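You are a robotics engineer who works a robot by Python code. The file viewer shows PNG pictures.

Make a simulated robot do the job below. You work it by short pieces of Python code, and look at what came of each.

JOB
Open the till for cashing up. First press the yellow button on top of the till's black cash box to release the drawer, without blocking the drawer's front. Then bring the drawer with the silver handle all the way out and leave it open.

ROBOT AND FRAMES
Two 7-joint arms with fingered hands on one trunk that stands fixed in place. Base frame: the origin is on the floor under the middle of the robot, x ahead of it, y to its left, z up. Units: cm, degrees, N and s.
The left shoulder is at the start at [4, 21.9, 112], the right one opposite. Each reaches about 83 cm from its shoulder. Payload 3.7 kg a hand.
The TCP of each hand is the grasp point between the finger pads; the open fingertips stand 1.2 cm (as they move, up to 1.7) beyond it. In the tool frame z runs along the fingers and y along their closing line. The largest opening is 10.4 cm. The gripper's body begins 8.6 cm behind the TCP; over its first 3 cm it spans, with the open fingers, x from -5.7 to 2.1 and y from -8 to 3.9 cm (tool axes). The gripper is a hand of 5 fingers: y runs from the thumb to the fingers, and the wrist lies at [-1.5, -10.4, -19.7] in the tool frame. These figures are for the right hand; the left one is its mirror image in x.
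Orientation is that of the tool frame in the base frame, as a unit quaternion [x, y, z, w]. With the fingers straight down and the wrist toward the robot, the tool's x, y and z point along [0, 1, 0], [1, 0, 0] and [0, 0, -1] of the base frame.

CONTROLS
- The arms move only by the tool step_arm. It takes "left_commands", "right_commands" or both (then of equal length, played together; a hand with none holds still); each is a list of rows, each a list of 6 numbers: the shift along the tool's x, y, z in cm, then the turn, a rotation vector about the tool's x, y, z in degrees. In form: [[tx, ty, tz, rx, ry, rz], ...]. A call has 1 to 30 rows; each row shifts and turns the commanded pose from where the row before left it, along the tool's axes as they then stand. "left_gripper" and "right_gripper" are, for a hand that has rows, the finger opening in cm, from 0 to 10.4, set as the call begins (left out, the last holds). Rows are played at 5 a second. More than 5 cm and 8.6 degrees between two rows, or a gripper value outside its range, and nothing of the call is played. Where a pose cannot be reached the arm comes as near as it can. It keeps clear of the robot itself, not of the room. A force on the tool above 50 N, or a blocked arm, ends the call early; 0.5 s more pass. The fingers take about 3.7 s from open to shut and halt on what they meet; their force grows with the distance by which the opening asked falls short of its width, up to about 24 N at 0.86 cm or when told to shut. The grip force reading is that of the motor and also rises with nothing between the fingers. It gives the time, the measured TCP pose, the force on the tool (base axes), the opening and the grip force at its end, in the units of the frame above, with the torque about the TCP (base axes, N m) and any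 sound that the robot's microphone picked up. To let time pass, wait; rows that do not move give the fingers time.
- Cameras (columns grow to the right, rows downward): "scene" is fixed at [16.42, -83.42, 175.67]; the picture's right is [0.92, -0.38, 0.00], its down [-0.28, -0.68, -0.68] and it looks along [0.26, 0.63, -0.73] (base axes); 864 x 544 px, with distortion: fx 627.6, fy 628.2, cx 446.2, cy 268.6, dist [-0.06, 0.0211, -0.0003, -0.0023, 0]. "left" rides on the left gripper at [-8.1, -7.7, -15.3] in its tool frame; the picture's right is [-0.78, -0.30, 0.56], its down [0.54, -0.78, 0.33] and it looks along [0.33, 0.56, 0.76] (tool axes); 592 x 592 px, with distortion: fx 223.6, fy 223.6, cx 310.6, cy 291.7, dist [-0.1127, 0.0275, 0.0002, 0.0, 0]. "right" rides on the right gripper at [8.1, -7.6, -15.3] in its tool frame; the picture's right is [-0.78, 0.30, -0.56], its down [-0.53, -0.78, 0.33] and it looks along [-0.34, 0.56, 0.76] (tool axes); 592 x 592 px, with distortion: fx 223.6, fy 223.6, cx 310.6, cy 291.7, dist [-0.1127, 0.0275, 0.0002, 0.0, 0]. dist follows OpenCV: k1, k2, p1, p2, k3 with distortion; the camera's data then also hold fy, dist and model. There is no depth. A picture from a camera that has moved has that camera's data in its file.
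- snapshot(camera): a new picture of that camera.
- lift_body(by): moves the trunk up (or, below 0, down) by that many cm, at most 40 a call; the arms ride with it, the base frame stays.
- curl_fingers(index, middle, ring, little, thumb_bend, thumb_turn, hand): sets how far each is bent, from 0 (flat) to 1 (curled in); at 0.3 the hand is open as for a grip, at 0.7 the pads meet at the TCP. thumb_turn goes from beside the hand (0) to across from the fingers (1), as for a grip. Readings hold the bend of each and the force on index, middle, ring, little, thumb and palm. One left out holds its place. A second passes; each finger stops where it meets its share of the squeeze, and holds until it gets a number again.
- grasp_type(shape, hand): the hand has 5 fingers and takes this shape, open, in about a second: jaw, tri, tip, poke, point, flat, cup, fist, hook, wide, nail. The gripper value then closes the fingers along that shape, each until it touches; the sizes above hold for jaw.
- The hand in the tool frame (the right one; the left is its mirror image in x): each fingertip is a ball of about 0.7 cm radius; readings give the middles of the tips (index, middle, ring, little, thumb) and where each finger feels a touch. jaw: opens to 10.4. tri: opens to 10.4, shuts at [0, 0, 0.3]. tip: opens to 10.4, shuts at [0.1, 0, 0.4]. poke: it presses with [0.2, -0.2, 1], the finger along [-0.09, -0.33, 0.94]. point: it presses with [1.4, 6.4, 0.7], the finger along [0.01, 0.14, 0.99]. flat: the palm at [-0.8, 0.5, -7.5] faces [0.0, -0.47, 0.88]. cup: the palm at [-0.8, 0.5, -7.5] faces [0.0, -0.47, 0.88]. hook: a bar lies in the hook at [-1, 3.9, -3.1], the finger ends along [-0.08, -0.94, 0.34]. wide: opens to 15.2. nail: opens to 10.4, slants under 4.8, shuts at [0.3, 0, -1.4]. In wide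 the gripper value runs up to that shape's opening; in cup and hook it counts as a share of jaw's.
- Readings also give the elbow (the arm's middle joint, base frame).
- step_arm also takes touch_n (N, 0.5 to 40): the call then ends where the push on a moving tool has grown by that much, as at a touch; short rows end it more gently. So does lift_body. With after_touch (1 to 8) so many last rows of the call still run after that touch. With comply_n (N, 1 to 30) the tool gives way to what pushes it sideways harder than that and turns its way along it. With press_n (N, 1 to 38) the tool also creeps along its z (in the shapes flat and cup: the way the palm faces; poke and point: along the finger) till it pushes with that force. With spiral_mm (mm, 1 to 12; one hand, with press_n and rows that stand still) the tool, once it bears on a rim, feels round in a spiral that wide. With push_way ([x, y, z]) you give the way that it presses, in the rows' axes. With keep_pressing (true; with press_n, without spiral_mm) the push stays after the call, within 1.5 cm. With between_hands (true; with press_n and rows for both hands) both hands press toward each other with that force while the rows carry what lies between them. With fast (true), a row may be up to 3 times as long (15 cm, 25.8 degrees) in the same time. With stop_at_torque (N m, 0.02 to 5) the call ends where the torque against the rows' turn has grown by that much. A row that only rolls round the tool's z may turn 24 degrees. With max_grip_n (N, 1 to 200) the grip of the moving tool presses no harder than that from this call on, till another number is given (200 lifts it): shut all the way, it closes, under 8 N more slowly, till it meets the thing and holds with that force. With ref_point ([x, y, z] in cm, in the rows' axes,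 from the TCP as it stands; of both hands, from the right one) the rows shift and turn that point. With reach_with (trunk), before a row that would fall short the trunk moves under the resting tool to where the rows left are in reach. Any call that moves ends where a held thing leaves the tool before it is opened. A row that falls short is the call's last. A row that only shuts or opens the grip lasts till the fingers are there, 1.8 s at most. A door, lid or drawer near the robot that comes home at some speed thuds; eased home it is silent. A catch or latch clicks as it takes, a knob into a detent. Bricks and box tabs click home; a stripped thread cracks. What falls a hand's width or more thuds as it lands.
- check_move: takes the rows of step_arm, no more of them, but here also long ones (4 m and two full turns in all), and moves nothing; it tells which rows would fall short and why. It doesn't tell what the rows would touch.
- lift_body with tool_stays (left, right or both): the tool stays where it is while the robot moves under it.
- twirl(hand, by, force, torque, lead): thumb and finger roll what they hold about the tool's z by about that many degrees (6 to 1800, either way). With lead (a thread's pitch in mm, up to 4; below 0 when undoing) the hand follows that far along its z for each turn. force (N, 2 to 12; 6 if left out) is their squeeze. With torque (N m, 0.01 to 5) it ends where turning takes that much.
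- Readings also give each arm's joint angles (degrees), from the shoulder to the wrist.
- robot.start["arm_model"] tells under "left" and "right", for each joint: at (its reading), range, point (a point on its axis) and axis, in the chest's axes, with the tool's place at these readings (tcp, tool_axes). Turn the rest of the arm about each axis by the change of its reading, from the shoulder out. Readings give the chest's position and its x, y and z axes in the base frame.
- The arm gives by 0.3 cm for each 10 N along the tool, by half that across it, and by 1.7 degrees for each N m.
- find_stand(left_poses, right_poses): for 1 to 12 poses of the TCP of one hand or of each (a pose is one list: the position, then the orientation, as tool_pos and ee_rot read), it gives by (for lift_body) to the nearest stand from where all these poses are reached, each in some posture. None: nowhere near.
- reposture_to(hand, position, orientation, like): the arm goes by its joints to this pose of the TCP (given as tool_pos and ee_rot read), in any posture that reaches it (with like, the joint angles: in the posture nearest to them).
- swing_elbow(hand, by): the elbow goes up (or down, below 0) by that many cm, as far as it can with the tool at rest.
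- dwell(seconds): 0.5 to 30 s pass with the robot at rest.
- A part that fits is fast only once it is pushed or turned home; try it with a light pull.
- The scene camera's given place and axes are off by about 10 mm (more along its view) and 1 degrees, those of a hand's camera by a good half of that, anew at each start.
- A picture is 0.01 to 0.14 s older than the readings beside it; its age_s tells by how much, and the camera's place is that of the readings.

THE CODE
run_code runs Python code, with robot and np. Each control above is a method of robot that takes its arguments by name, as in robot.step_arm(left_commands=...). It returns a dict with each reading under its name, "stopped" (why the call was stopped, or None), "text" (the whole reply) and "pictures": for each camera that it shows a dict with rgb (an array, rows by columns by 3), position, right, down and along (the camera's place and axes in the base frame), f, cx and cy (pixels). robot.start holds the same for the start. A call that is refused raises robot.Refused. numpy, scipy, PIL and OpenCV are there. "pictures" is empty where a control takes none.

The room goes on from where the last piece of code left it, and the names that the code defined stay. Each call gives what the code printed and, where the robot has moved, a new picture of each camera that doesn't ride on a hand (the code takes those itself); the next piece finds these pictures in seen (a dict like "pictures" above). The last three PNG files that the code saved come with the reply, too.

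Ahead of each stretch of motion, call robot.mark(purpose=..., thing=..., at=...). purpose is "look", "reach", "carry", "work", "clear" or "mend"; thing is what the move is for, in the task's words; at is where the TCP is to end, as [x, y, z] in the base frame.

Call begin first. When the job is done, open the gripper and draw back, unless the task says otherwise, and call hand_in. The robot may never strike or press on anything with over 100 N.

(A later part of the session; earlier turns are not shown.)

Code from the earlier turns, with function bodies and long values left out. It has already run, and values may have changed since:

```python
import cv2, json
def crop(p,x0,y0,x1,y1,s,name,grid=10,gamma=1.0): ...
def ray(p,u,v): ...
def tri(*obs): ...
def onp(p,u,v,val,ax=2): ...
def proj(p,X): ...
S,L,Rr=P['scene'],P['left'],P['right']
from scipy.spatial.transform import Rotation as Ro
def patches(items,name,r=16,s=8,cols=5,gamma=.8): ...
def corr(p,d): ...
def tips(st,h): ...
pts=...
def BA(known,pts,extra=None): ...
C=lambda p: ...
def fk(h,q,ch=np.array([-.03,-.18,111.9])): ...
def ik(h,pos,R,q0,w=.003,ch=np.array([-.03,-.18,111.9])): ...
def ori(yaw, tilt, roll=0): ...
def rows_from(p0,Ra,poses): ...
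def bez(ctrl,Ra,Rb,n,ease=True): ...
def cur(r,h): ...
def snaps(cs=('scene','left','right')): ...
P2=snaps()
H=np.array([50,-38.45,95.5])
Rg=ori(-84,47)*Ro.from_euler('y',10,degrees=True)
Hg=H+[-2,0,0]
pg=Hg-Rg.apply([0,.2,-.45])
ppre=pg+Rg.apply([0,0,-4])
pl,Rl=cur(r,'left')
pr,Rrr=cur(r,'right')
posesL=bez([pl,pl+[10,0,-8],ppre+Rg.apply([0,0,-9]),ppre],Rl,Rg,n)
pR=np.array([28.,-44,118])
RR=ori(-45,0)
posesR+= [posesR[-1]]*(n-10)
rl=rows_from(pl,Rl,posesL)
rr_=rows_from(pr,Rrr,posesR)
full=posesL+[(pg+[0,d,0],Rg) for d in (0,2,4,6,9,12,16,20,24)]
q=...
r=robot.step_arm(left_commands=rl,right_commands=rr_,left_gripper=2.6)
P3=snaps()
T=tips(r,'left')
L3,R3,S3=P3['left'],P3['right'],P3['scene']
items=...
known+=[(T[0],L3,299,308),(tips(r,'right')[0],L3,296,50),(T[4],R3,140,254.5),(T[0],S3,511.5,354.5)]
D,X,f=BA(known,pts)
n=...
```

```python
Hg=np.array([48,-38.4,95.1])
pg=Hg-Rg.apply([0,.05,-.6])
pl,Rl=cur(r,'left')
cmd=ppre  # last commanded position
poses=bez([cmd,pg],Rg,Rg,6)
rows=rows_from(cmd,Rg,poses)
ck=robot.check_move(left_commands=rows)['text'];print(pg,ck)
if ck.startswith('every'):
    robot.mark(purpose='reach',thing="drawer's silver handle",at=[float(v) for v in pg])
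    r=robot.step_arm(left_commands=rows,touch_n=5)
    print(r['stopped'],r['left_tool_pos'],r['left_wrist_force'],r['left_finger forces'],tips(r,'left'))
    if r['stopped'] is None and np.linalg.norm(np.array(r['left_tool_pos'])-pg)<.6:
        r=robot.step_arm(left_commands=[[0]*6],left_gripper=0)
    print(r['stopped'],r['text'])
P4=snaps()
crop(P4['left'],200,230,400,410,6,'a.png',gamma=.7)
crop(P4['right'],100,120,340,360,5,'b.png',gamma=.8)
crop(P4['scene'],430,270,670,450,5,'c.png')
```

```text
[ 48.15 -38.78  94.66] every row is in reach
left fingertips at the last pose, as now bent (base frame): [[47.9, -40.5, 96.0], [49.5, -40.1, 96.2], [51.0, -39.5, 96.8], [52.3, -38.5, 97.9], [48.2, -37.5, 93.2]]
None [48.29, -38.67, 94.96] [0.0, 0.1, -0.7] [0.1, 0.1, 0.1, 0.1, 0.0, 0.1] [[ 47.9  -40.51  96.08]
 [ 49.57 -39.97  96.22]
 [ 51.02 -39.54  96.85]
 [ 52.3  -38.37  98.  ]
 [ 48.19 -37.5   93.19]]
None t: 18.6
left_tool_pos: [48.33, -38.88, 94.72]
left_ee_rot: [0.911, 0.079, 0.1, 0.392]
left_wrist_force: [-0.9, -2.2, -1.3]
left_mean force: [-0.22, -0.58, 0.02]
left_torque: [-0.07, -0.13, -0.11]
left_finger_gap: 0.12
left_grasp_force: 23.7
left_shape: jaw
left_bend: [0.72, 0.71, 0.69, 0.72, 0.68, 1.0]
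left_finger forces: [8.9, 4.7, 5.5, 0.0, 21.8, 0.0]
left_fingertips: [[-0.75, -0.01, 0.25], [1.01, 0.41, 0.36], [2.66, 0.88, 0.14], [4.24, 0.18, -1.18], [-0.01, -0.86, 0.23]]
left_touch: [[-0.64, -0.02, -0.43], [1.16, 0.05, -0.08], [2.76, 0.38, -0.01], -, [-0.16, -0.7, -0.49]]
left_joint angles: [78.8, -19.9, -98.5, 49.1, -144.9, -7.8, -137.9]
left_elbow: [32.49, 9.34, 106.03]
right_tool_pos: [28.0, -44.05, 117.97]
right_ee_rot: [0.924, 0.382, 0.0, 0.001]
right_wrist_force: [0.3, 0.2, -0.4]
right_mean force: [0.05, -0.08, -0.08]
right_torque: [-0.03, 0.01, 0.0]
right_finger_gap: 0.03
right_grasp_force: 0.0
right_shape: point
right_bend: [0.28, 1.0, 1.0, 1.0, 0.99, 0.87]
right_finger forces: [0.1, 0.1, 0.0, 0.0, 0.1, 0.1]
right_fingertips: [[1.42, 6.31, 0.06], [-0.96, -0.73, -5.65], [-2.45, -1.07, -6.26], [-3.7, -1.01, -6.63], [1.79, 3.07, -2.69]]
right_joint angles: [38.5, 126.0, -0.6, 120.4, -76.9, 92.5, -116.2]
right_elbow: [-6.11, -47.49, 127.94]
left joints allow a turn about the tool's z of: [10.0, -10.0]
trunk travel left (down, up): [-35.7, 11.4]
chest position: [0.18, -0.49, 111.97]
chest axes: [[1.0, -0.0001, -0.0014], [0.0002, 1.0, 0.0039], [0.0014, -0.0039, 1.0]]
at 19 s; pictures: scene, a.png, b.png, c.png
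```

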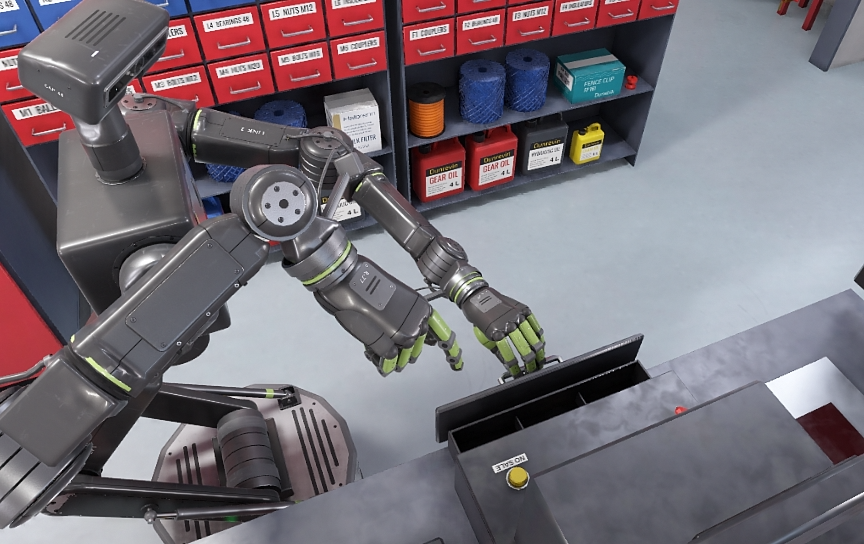

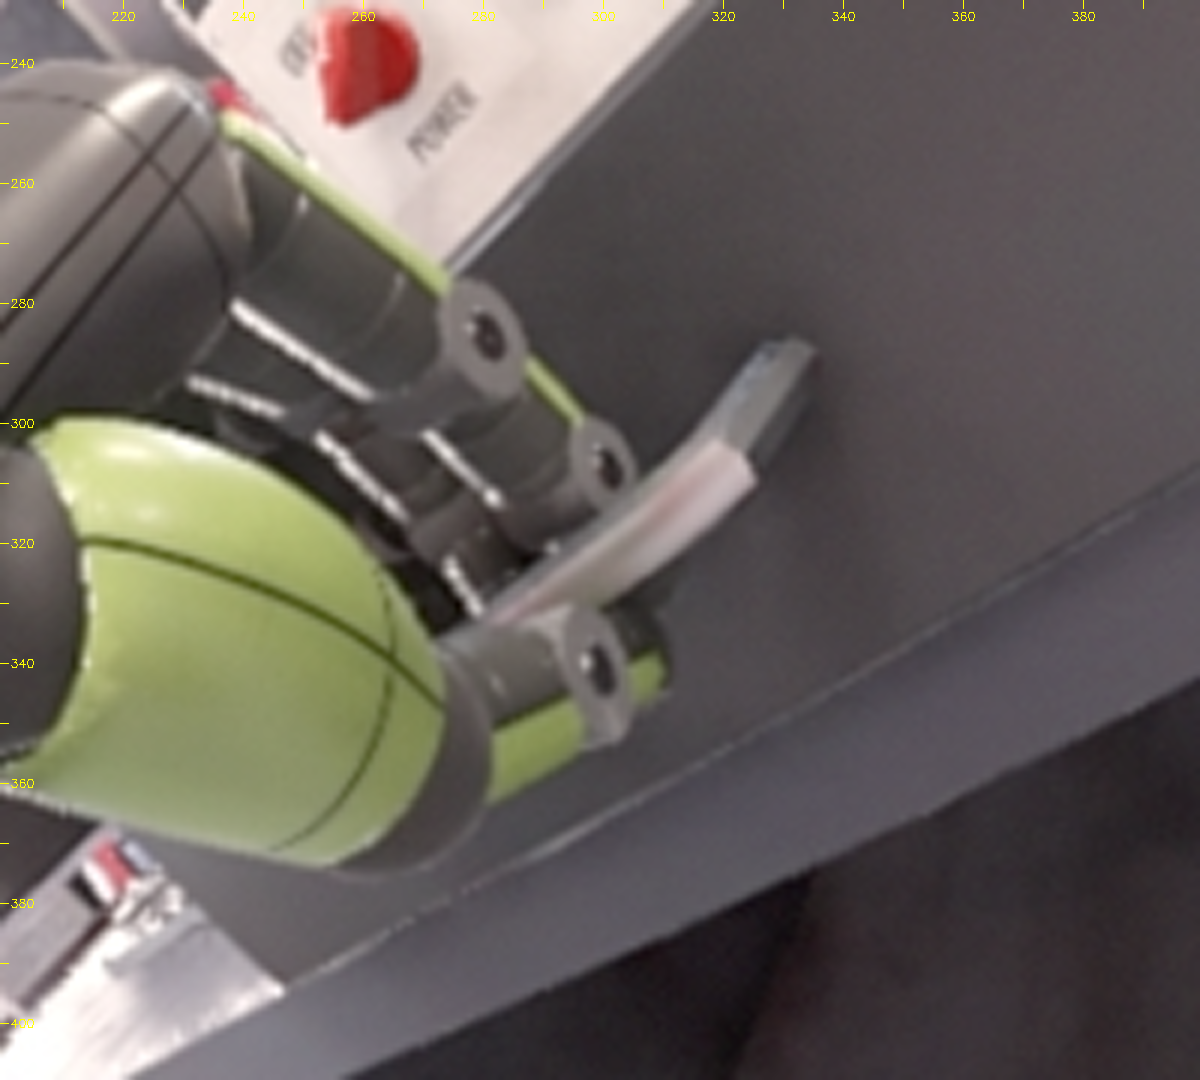

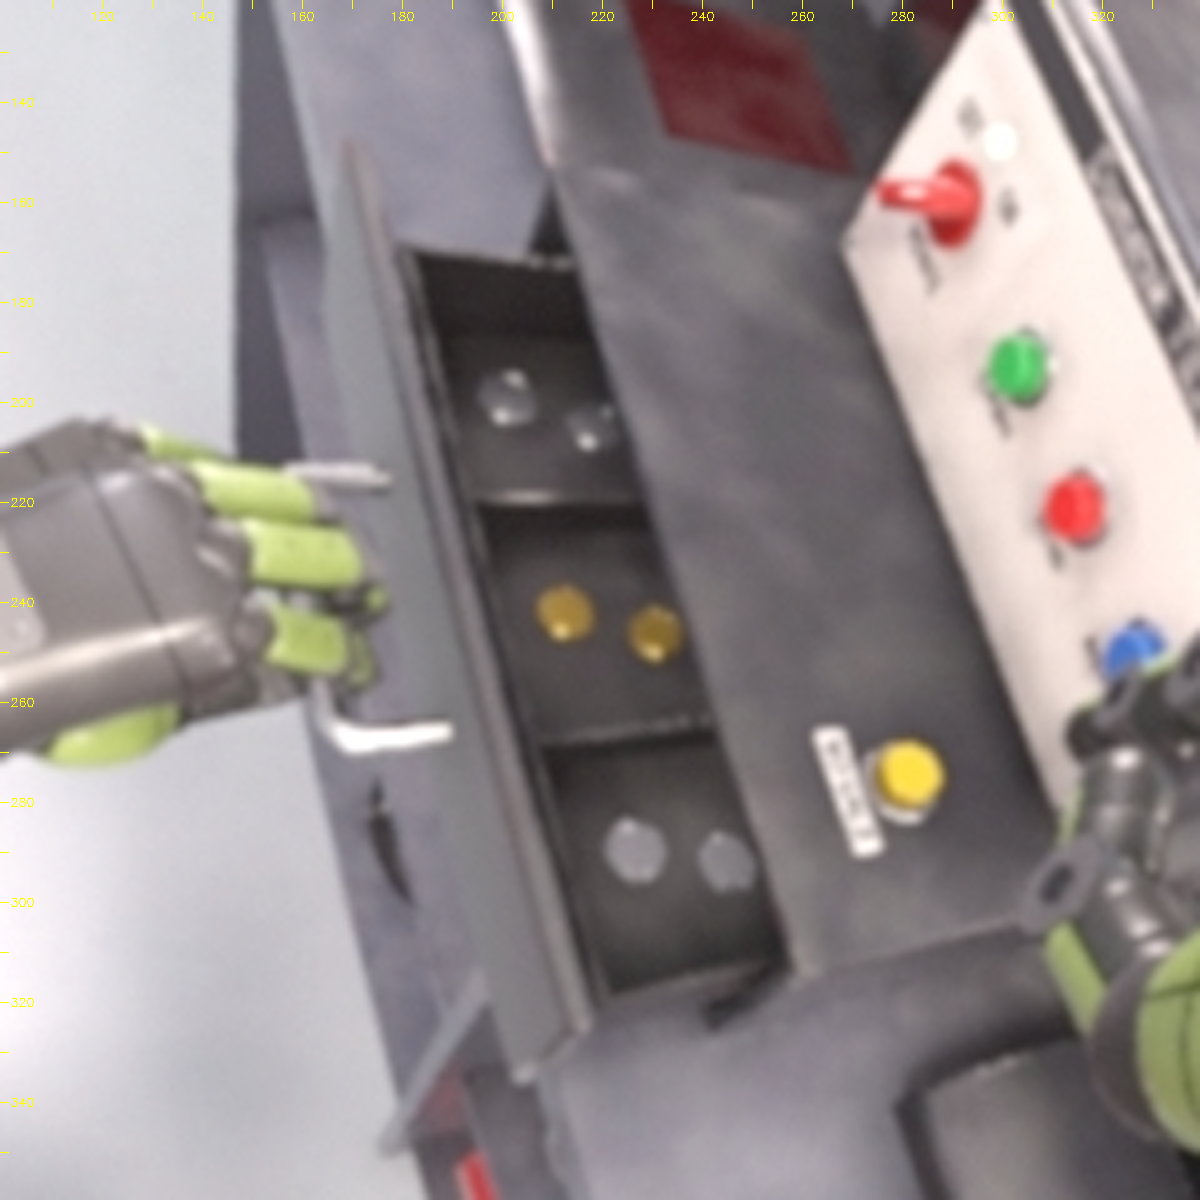

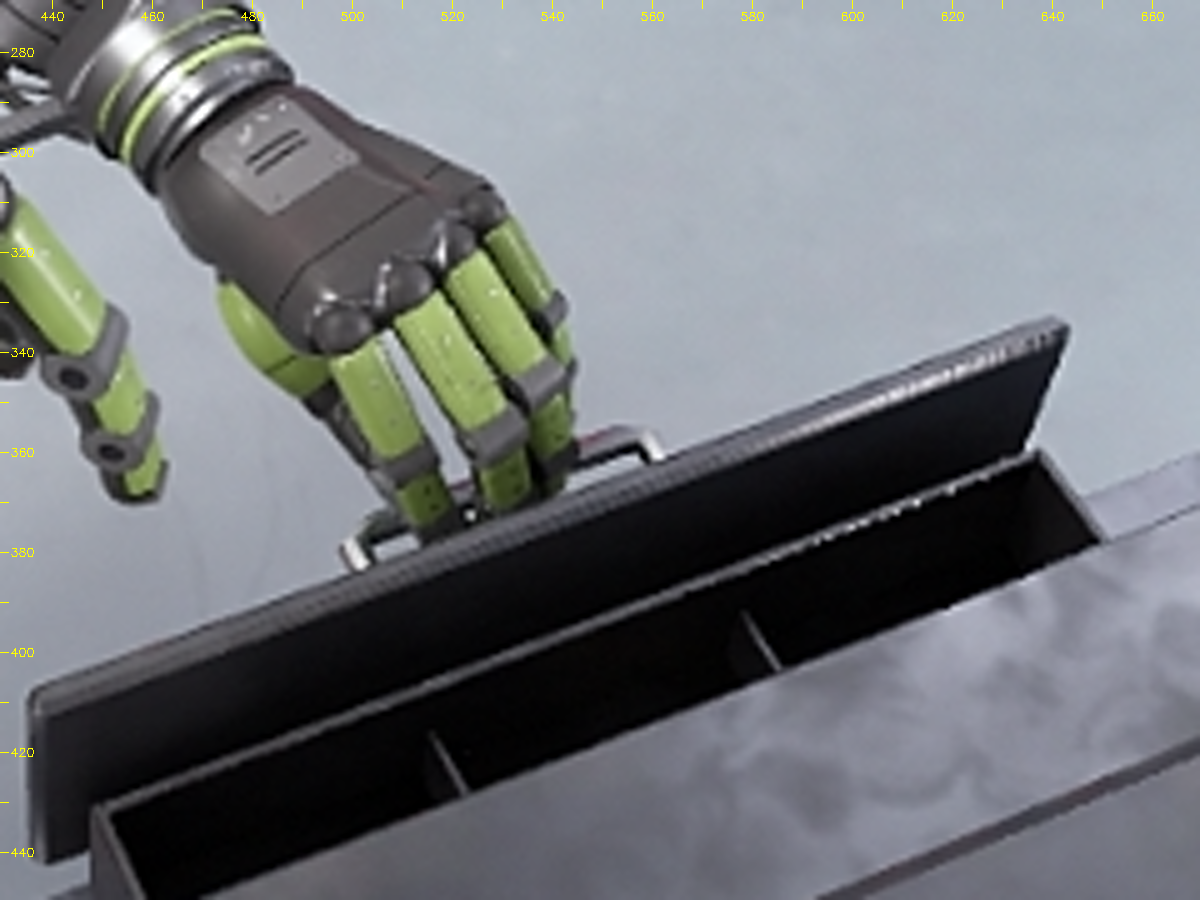

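```python
pl,Rl=cur(r,'left');pgrip=pl.copy()
robot.mark(purpose='work',thing='drawer with the silver handle',at=[float(v) for v in pl+[0,15,0]])
d=Rg.inv().apply([0,.5,0])
r=robot.step_arm(left_commands=[[float(v) for v in d]+[0,0,0]]*30,touch_n=11,comply_n=6)
print(r['stopped'],r['text'],np.array(r['left_tool_pos'])-pgrip)
P5=snaps()
crop(P5['left'],0,0,592,592,2,'a.png',grid=20,gamma=.7)
crop(P5['right'],0,100,340,400,4,'b.png',gamma=.8)
```

```text
stopped in row 24 (left hand): the force on the tool changed by as much as was asked; the commanded pose now lies on the row's line, as far along as the tool got t: 23.9
left_tool_pos: [48.14, -28.06, 94.44]
left_ee_rot: [0.91, 0.076, 0.101, 0.395]
left_wrist_force: [0.7, -6.2, -2.5]
left_torque: [0.0, -0.06, -0.09]
left_finger_gap: 0.0
left_grasp_force: 24.0
left_shape: jaw
left_bend: [0.71, 0.71, 0.68, 0.72, 0.69, 1.0]
left_finger forces: [11.4, 4.4, 4.4, 0.0, 21.2, 0.0]
left_fingertips: [[-0.51, 0.25, 0.32], [1.17, 0.45, 0.33], [2.77, 1.08, 0.16], [4.24, 0.18, -1.18], [0.04, -0.7, 0.27]]
left_touch: [[-0.6, 0.09, -0.39], [1.18, 0.23, -0.17], [2.84, 0.62, -0.09], -, [0.02, -0.49, -0.5]]
left_joint angles: [76.0, 2.1, -92.9, 76.1, -147.4, -2.1, -142.7]
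left_elbow: [34.9, 21.0, 104.28]
right_tool_pos: [28.14, -43.95, 117.96]
right_ee_rot: [0.924, 0.382, -0.001, 0.001]
right_wrist_force: [0.7, 0.1, -0.6]
right_torque: [0.02, 0.0, 0.01]
right_finger_gap: 0.03
right_grasp_force: 0.1
right_shape: point
right_bend: [0.28, 1.0, 1.0, 1.0, 0.99, 0.87]
right_finger forces: [0.0, 0.0, 0.1, 0.0, 0.1, 0.0]
right_fingertips: [[1.42, 6.31, 0.06], [-0.96, -0.73, -5.65], [-2.45, -1.07, -6.26], [-3.7, -1.01, -6.63], [1.79, 3.07, -2.69]]
right_joint angles: [38.6, 126.0, -0.6, 120.5, -76.9, 92.6, -116.1]
right_elbow: [-6.03, -47.38, 127.67]
left joints allow a turn about the tool's z of: [80.0, -30.0]
trunk travel left (down, up): [-35.7, 11.5]
chest position: [0.22, -0.45, 111.98]
chest axes: [[1.0, 0.0002, -0.0017], [-0.0002, 1.0, 0.0037], [0.0017, -0.0037, 1.0]]
stopped in row 24 (left hand): the force on the tool changed by as much as was asked; the commanded pose now lies on the row's line, as far along as the tool got [-0.19 10.82 -0.28]
at 24 s; pictures: scene, a.png, b.png
```

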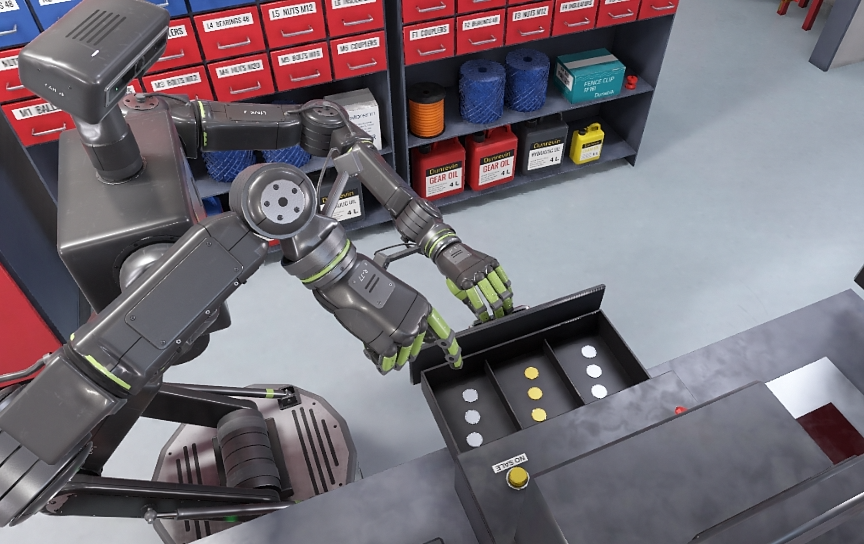

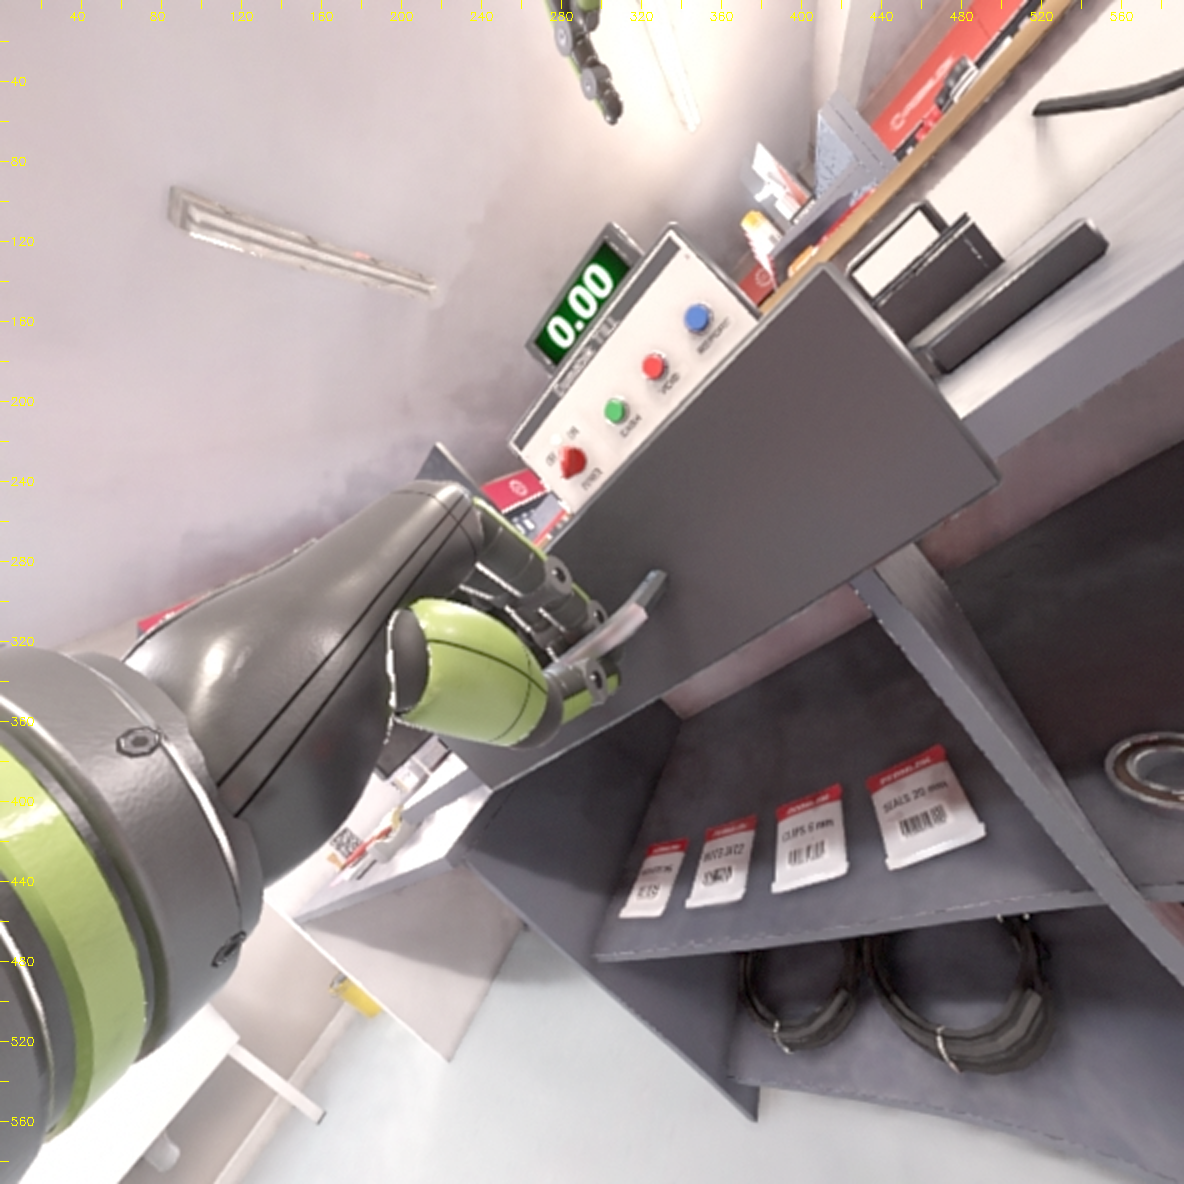

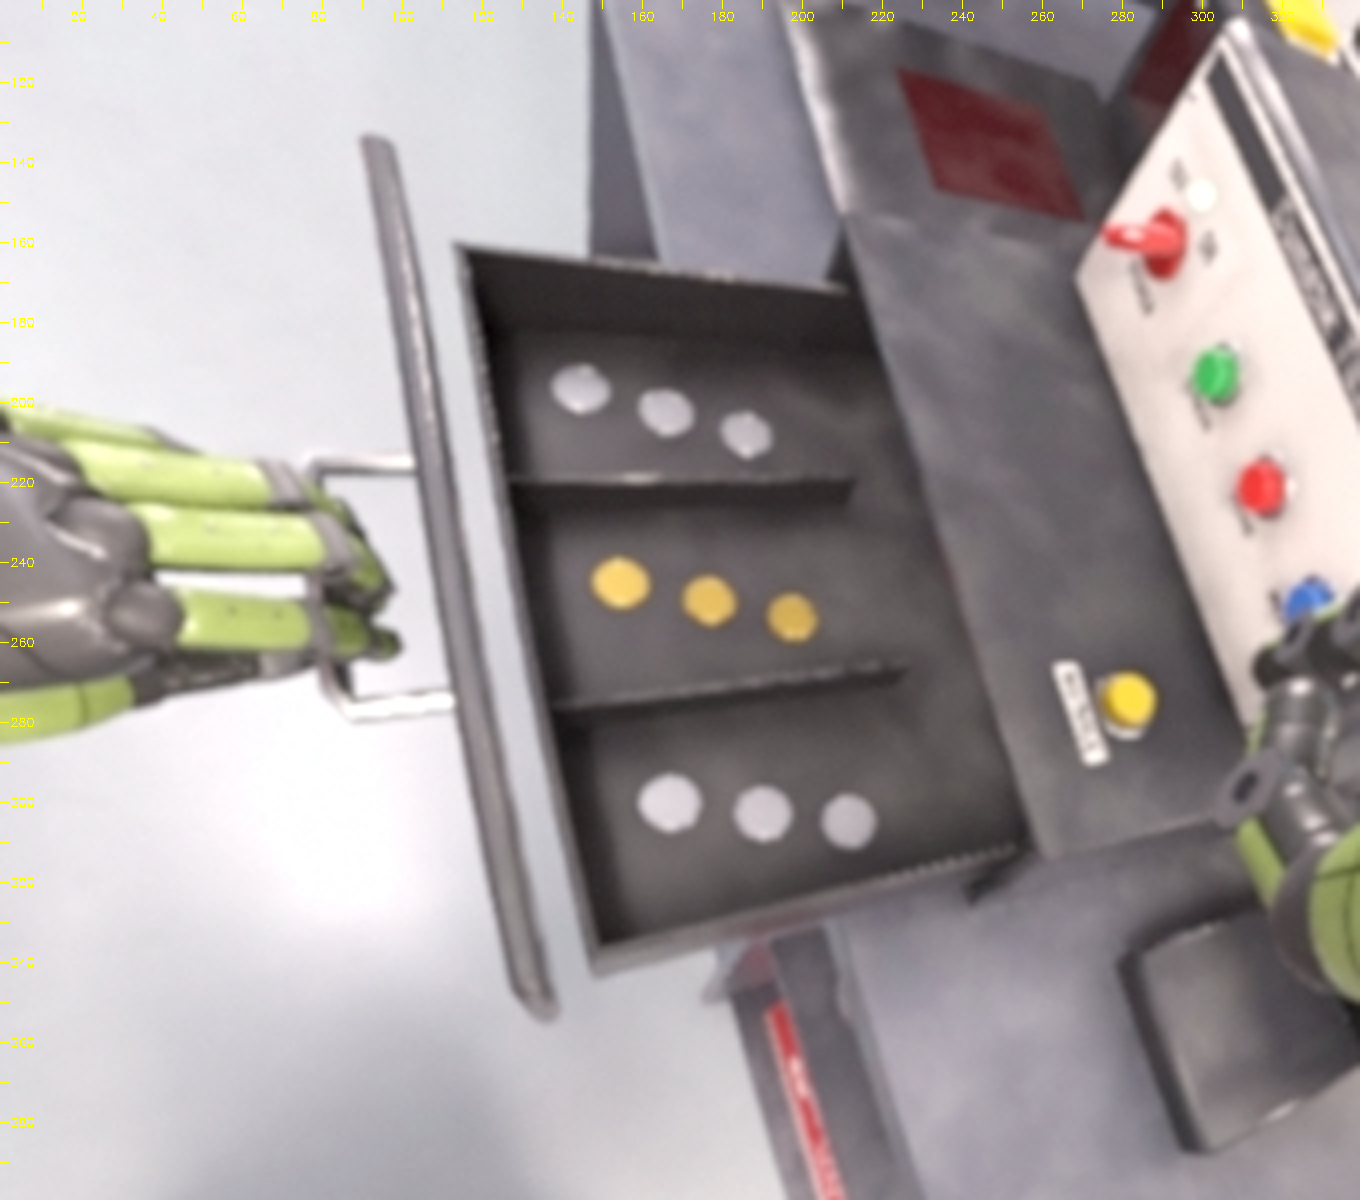

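```python
pstop=np.array(r['left_tool_pos'])
robot.mark(purpose='work',thing='drawer with the silver handle',at=[float(v) for v in pstop+[0,.5,0]])
d=Rg.inv().apply([0,.15,0])
r=robot.step_arm(left_commands=[[float(v) for v in d]+[0,0,0]]*12,touch_n=13)
print(r['stopped'],np.array(r['left_tool_pos'])-pstop,r['left_wrist_force'],r['left_finger forces'],r['left_fingertips'],r['left_touch'],r.get('heard'))
P6=snaps()
crop(P5['scene'],400,260,680,500,4,'a.png')
crop(P6['scene'],400,260,680,500,4,'b.png')
def shift(a,b,x0,y0,x1,y1):
    A=cv2.cvtColor(a['rgb'],cv2.COLOR_RGB2GRAY)[y0:y1,x0:x1].astype(np.float32);Bb=cv2.cvtColor(b['rgb'],cv2.COLOR_RGB2GRAY)[y0:y1,x0:x1].astype(np.float32)
    return cv2.findTransformECC(A,Bb,np.eye(2,3,dtype=np.float32),cv2.MOTION_TRANSLATION)[1][:,2]
print('drawer px',shift(P5['scene'],P6['scene'],570,275,620,325),'till px',shift(S,P6['scene'],485,448,540,495))
print(onp(C(P6['scene']),602,284.5,99.55),X['ftf'])
```

```text
stopped in row 6 (left hand): the force on the tool changed by as much as was asked; the commanded pose now lies on the row's line, as far along as the tool got [ 0.06  0.15 -0.14] [2.6, -9.4, -2.5] [12.1, 4.3, 4.7, 0.0, 19.9, 0.0] [[-0.8, 0.17, 0.29], [1.1, 0.41, 0.34], [2.66, 1.13, 0.18], [4.24, 0.18, -1.18], [0.03, -0.64, 0.06]] [[-0.7, 0.31, -0.6], [1.08, 0.29, -0.18], [2.81, 0.69, -0.04], None, [-0.01, -0.4, -0.51]] None
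drawer px [-0. -0.] till px [-0.    0.03]
[ 66.21 -31.22  99.55] [ 66.34 -48.02  99.56]
at 26 s; pictures: scene, a.png, b.png
```

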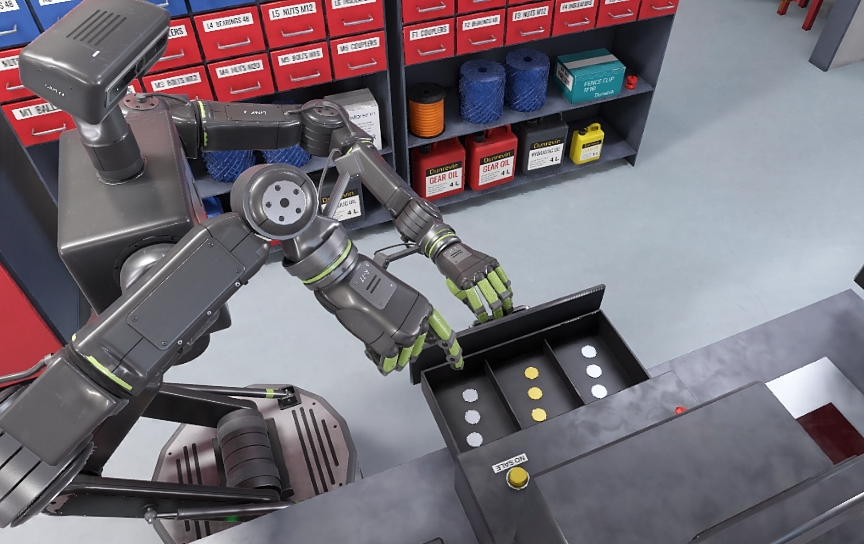

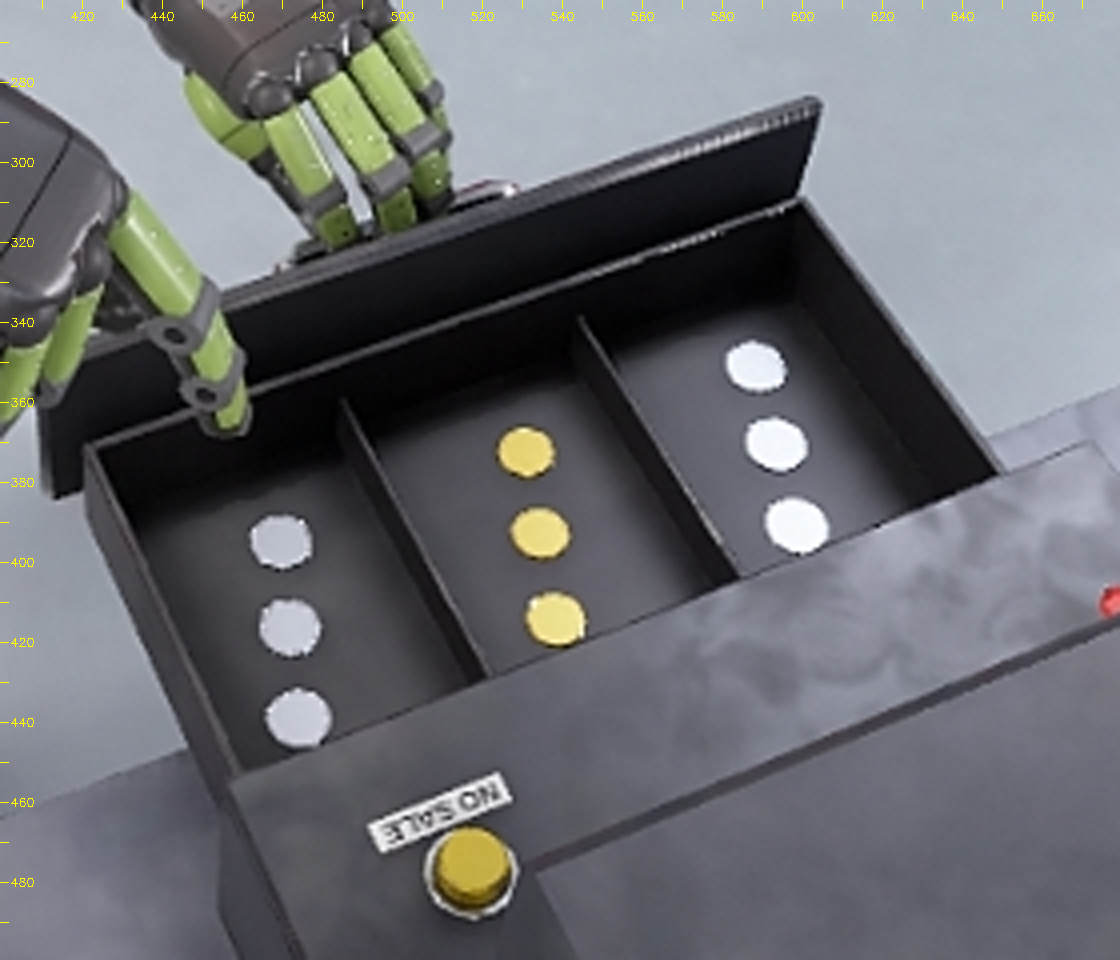

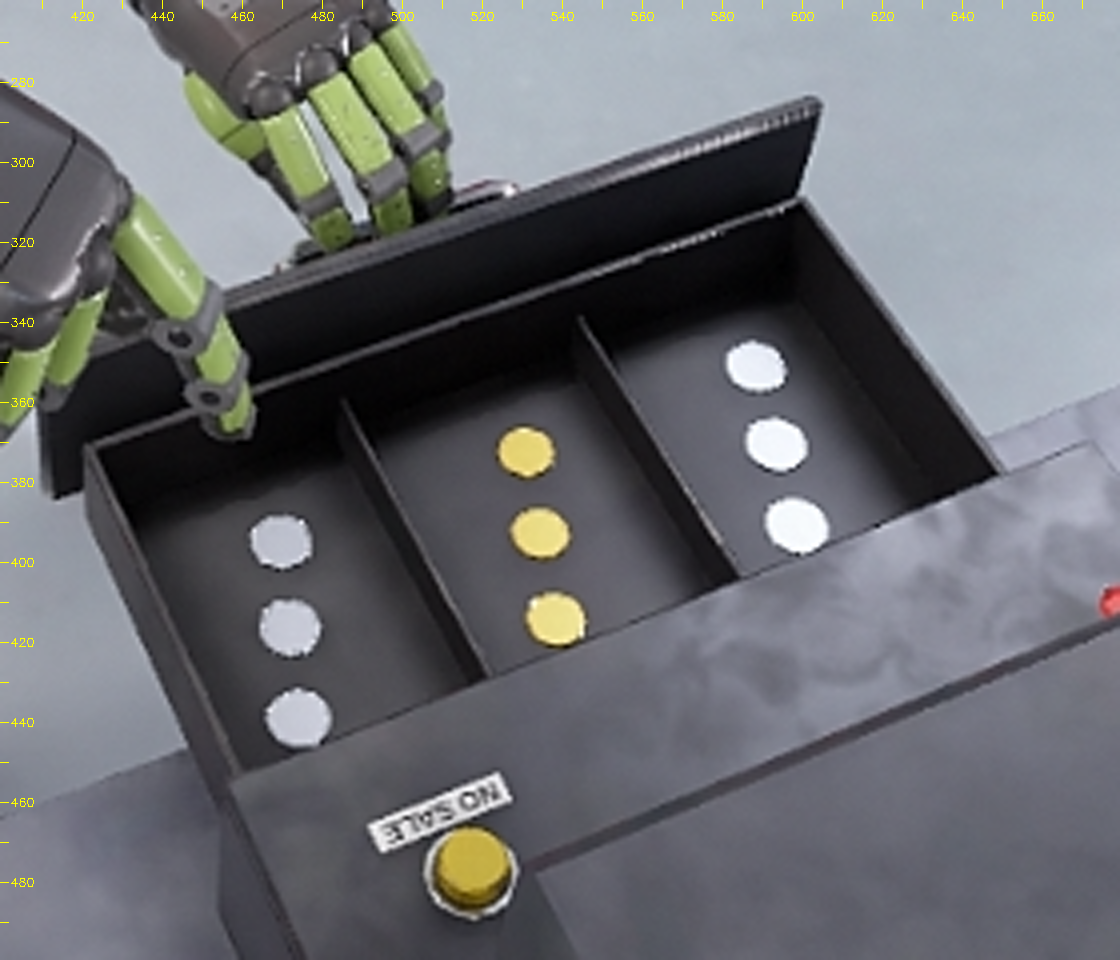

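```python
pl,Rl=cur(r,'left')
pend=pl+Rl.apply([0,0,-15])
robot.mark(purpose='clear',thing="drawer's silver handle",at=[float(v) for v in pend])
rows=[[0,0,-s,0,0,0] for s in (.5,1,1.5,2,2.5,2.5,2.5,1.5,1)]
ck=robot.check_move(left_commands=rows)['text'];print(ck)
r=robot.step_arm(left_commands=[[0]*6],left_gripper=2.6)
print(r['stopped'],r['left_finger_gap'],r['left_wrist_force'],r['left_finger forces'],tips(r,'left'))
if ck.startswith('every') and r['left_finger_gap']>2.2 and max(r['left_finger forces'])<.6:
    r=robot.step_arm(left_commands=rows)
    print(r['stopped'],r['text'])
P7=snaps()
print('drawer px',shift(P6['scene'],P7['scene'],570,275,620,325),'till px',shift(S,P7['scene'],485,448,540,495))
crop(P7['right'],0,0,592,592,2,'a.png',grid=20,gamma=.8)
crop(P7['left'],0,0,592,592,2,'b.png',grid=20,gamma=.8)
```

```text
every row is in reach
left fingertips at the last pose, as now bent (base frame): [[43.8, -17.8, 104.6], [45.5, -17.6, 105.0], [47.2, -17.5, 105.8], [48.3, -15.6, 106.2], [44.4, -16.9, 104.2]]
None 2.64 [1.6, 0.2, 0.5] [0.0, 0.1, 0.1, 0.0, 0.1, 0.1] [[ 47.7  -29.94  95.45]
 [ 49.48 -29.53  95.63]
 [ 51.04 -29.1   96.18]
 [ 52.03 -27.98  97.25]
 [ 48.07 -26.96  92.62]]
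None t: 30.0
left_tool_pos: [44.23, -17.24, 104.75]
left_ee_rot: [0.91, 0.078, 0.1, 0.395]
left_wrist_force: [0.1, -0.5, 0.0]
left_torque: [0.03, 0.0, -0.02]
left_finger_gap: 2.65
left_grasp_force: 0.1
left_shape: jaw
left_bend: [0.6, 0.6, 0.6, 0.6, 0.6, 1.0]
left_finger forces: [0.1, 0.0, 0.0, 0.1, 0.0, 0.1]
left_fingertips: [[-0.7, 1.98, 0.36], [1.13, 1.94, 0.38], [2.84, 1.98, 0.05], [4.14, 2.23, -1.17], [-0.04, -2.09, 0.26]]
left_joint angles: [88.5, 23.6, -90.8, 105.0, -140.9, 6.5, -137.6]
left_elbow: [33.88, 32.71, 110.92]
right_tool_pos: [28.17, -43.96, 117.96]
right_ee_rot: [0.924, 0.382, 0.0, 0.002]
right_wrist_force: [-0.7, 0.0, -0.4]
right_torque: [0.02, 0.01, -0.02]
right_finger_gap: 0.03
right_grasp_force: 0.1
right_shape: point
right_bend: [0.28, 1.0, 1.0, 1.0, 0.99, 0.87]
right_finger forces: [0.1, 0.0, 0.0, 0.0, 0.0, 0.0]
right_fingertips: [[1.42, 6.31, 0.06], [-0.96, -0.73, -5.65], [-2.45, -1.07, -6.26], [-3.7, -1.01, -6.63], [1.79, 3.07, -2.69]]
right_joint angles: [38.6, 125.7, -1.0, 120.2, -77.2, 92.5, -116.4]
right_elbow: [-5.94, -47.86, 127.71]
left joints allow a turn about the tool's z of: [100.0, -50.0]
trunk travel left (down, up): [-35.7, 11.5]
chest position: [0.09, -0.2, 111.91]
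chest axes: [[1.0, 0.0, -0.0007], [0.0, 1.0, 0.0016], [0.0007, -0.0016, 1.0]]
drawer px [-0.    0.03] till px [0.01 0.01]
at 30 s; pictures: scene, a.png, b.png
```

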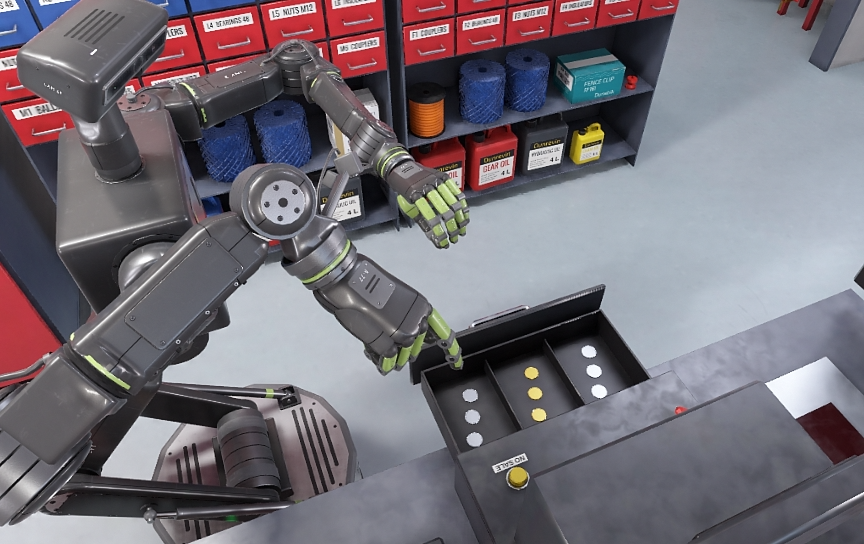

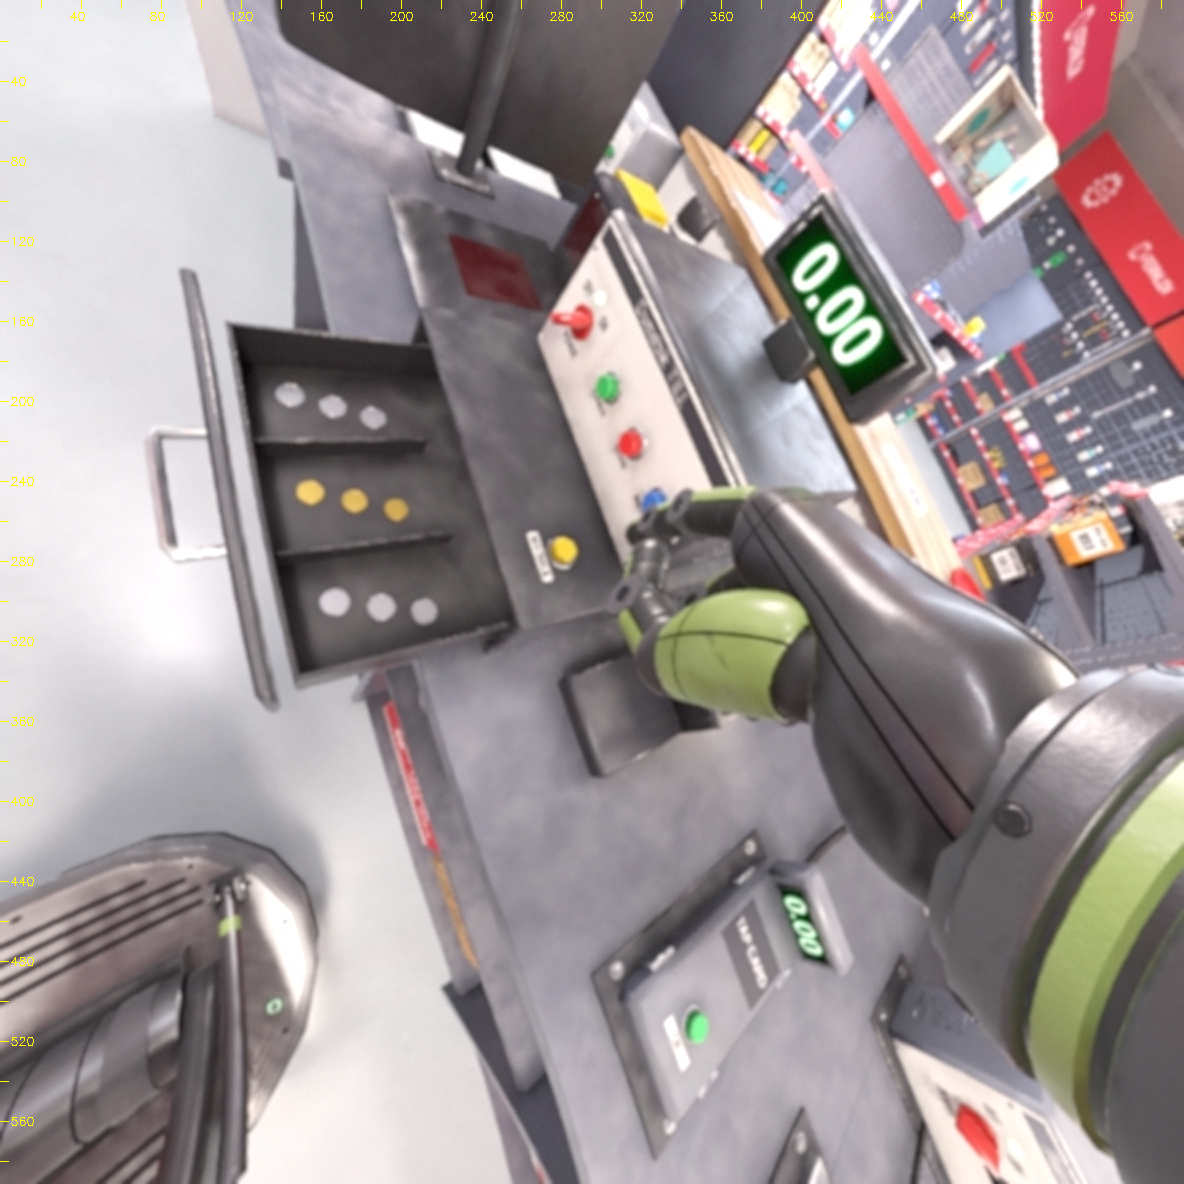

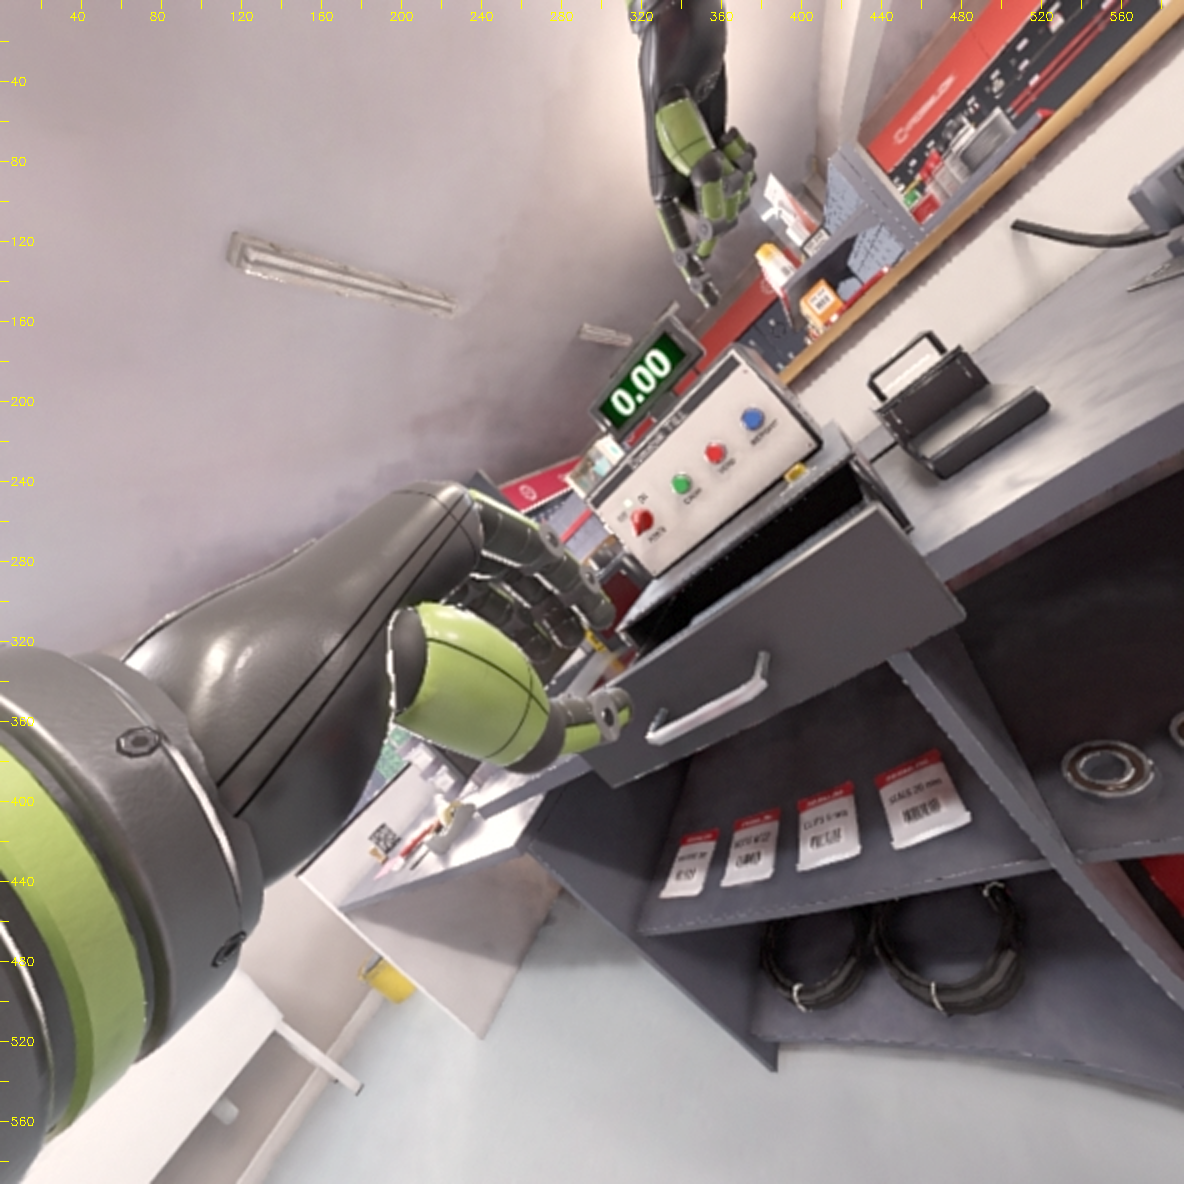

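Request:
hand_in()

```text
Handed in.
```

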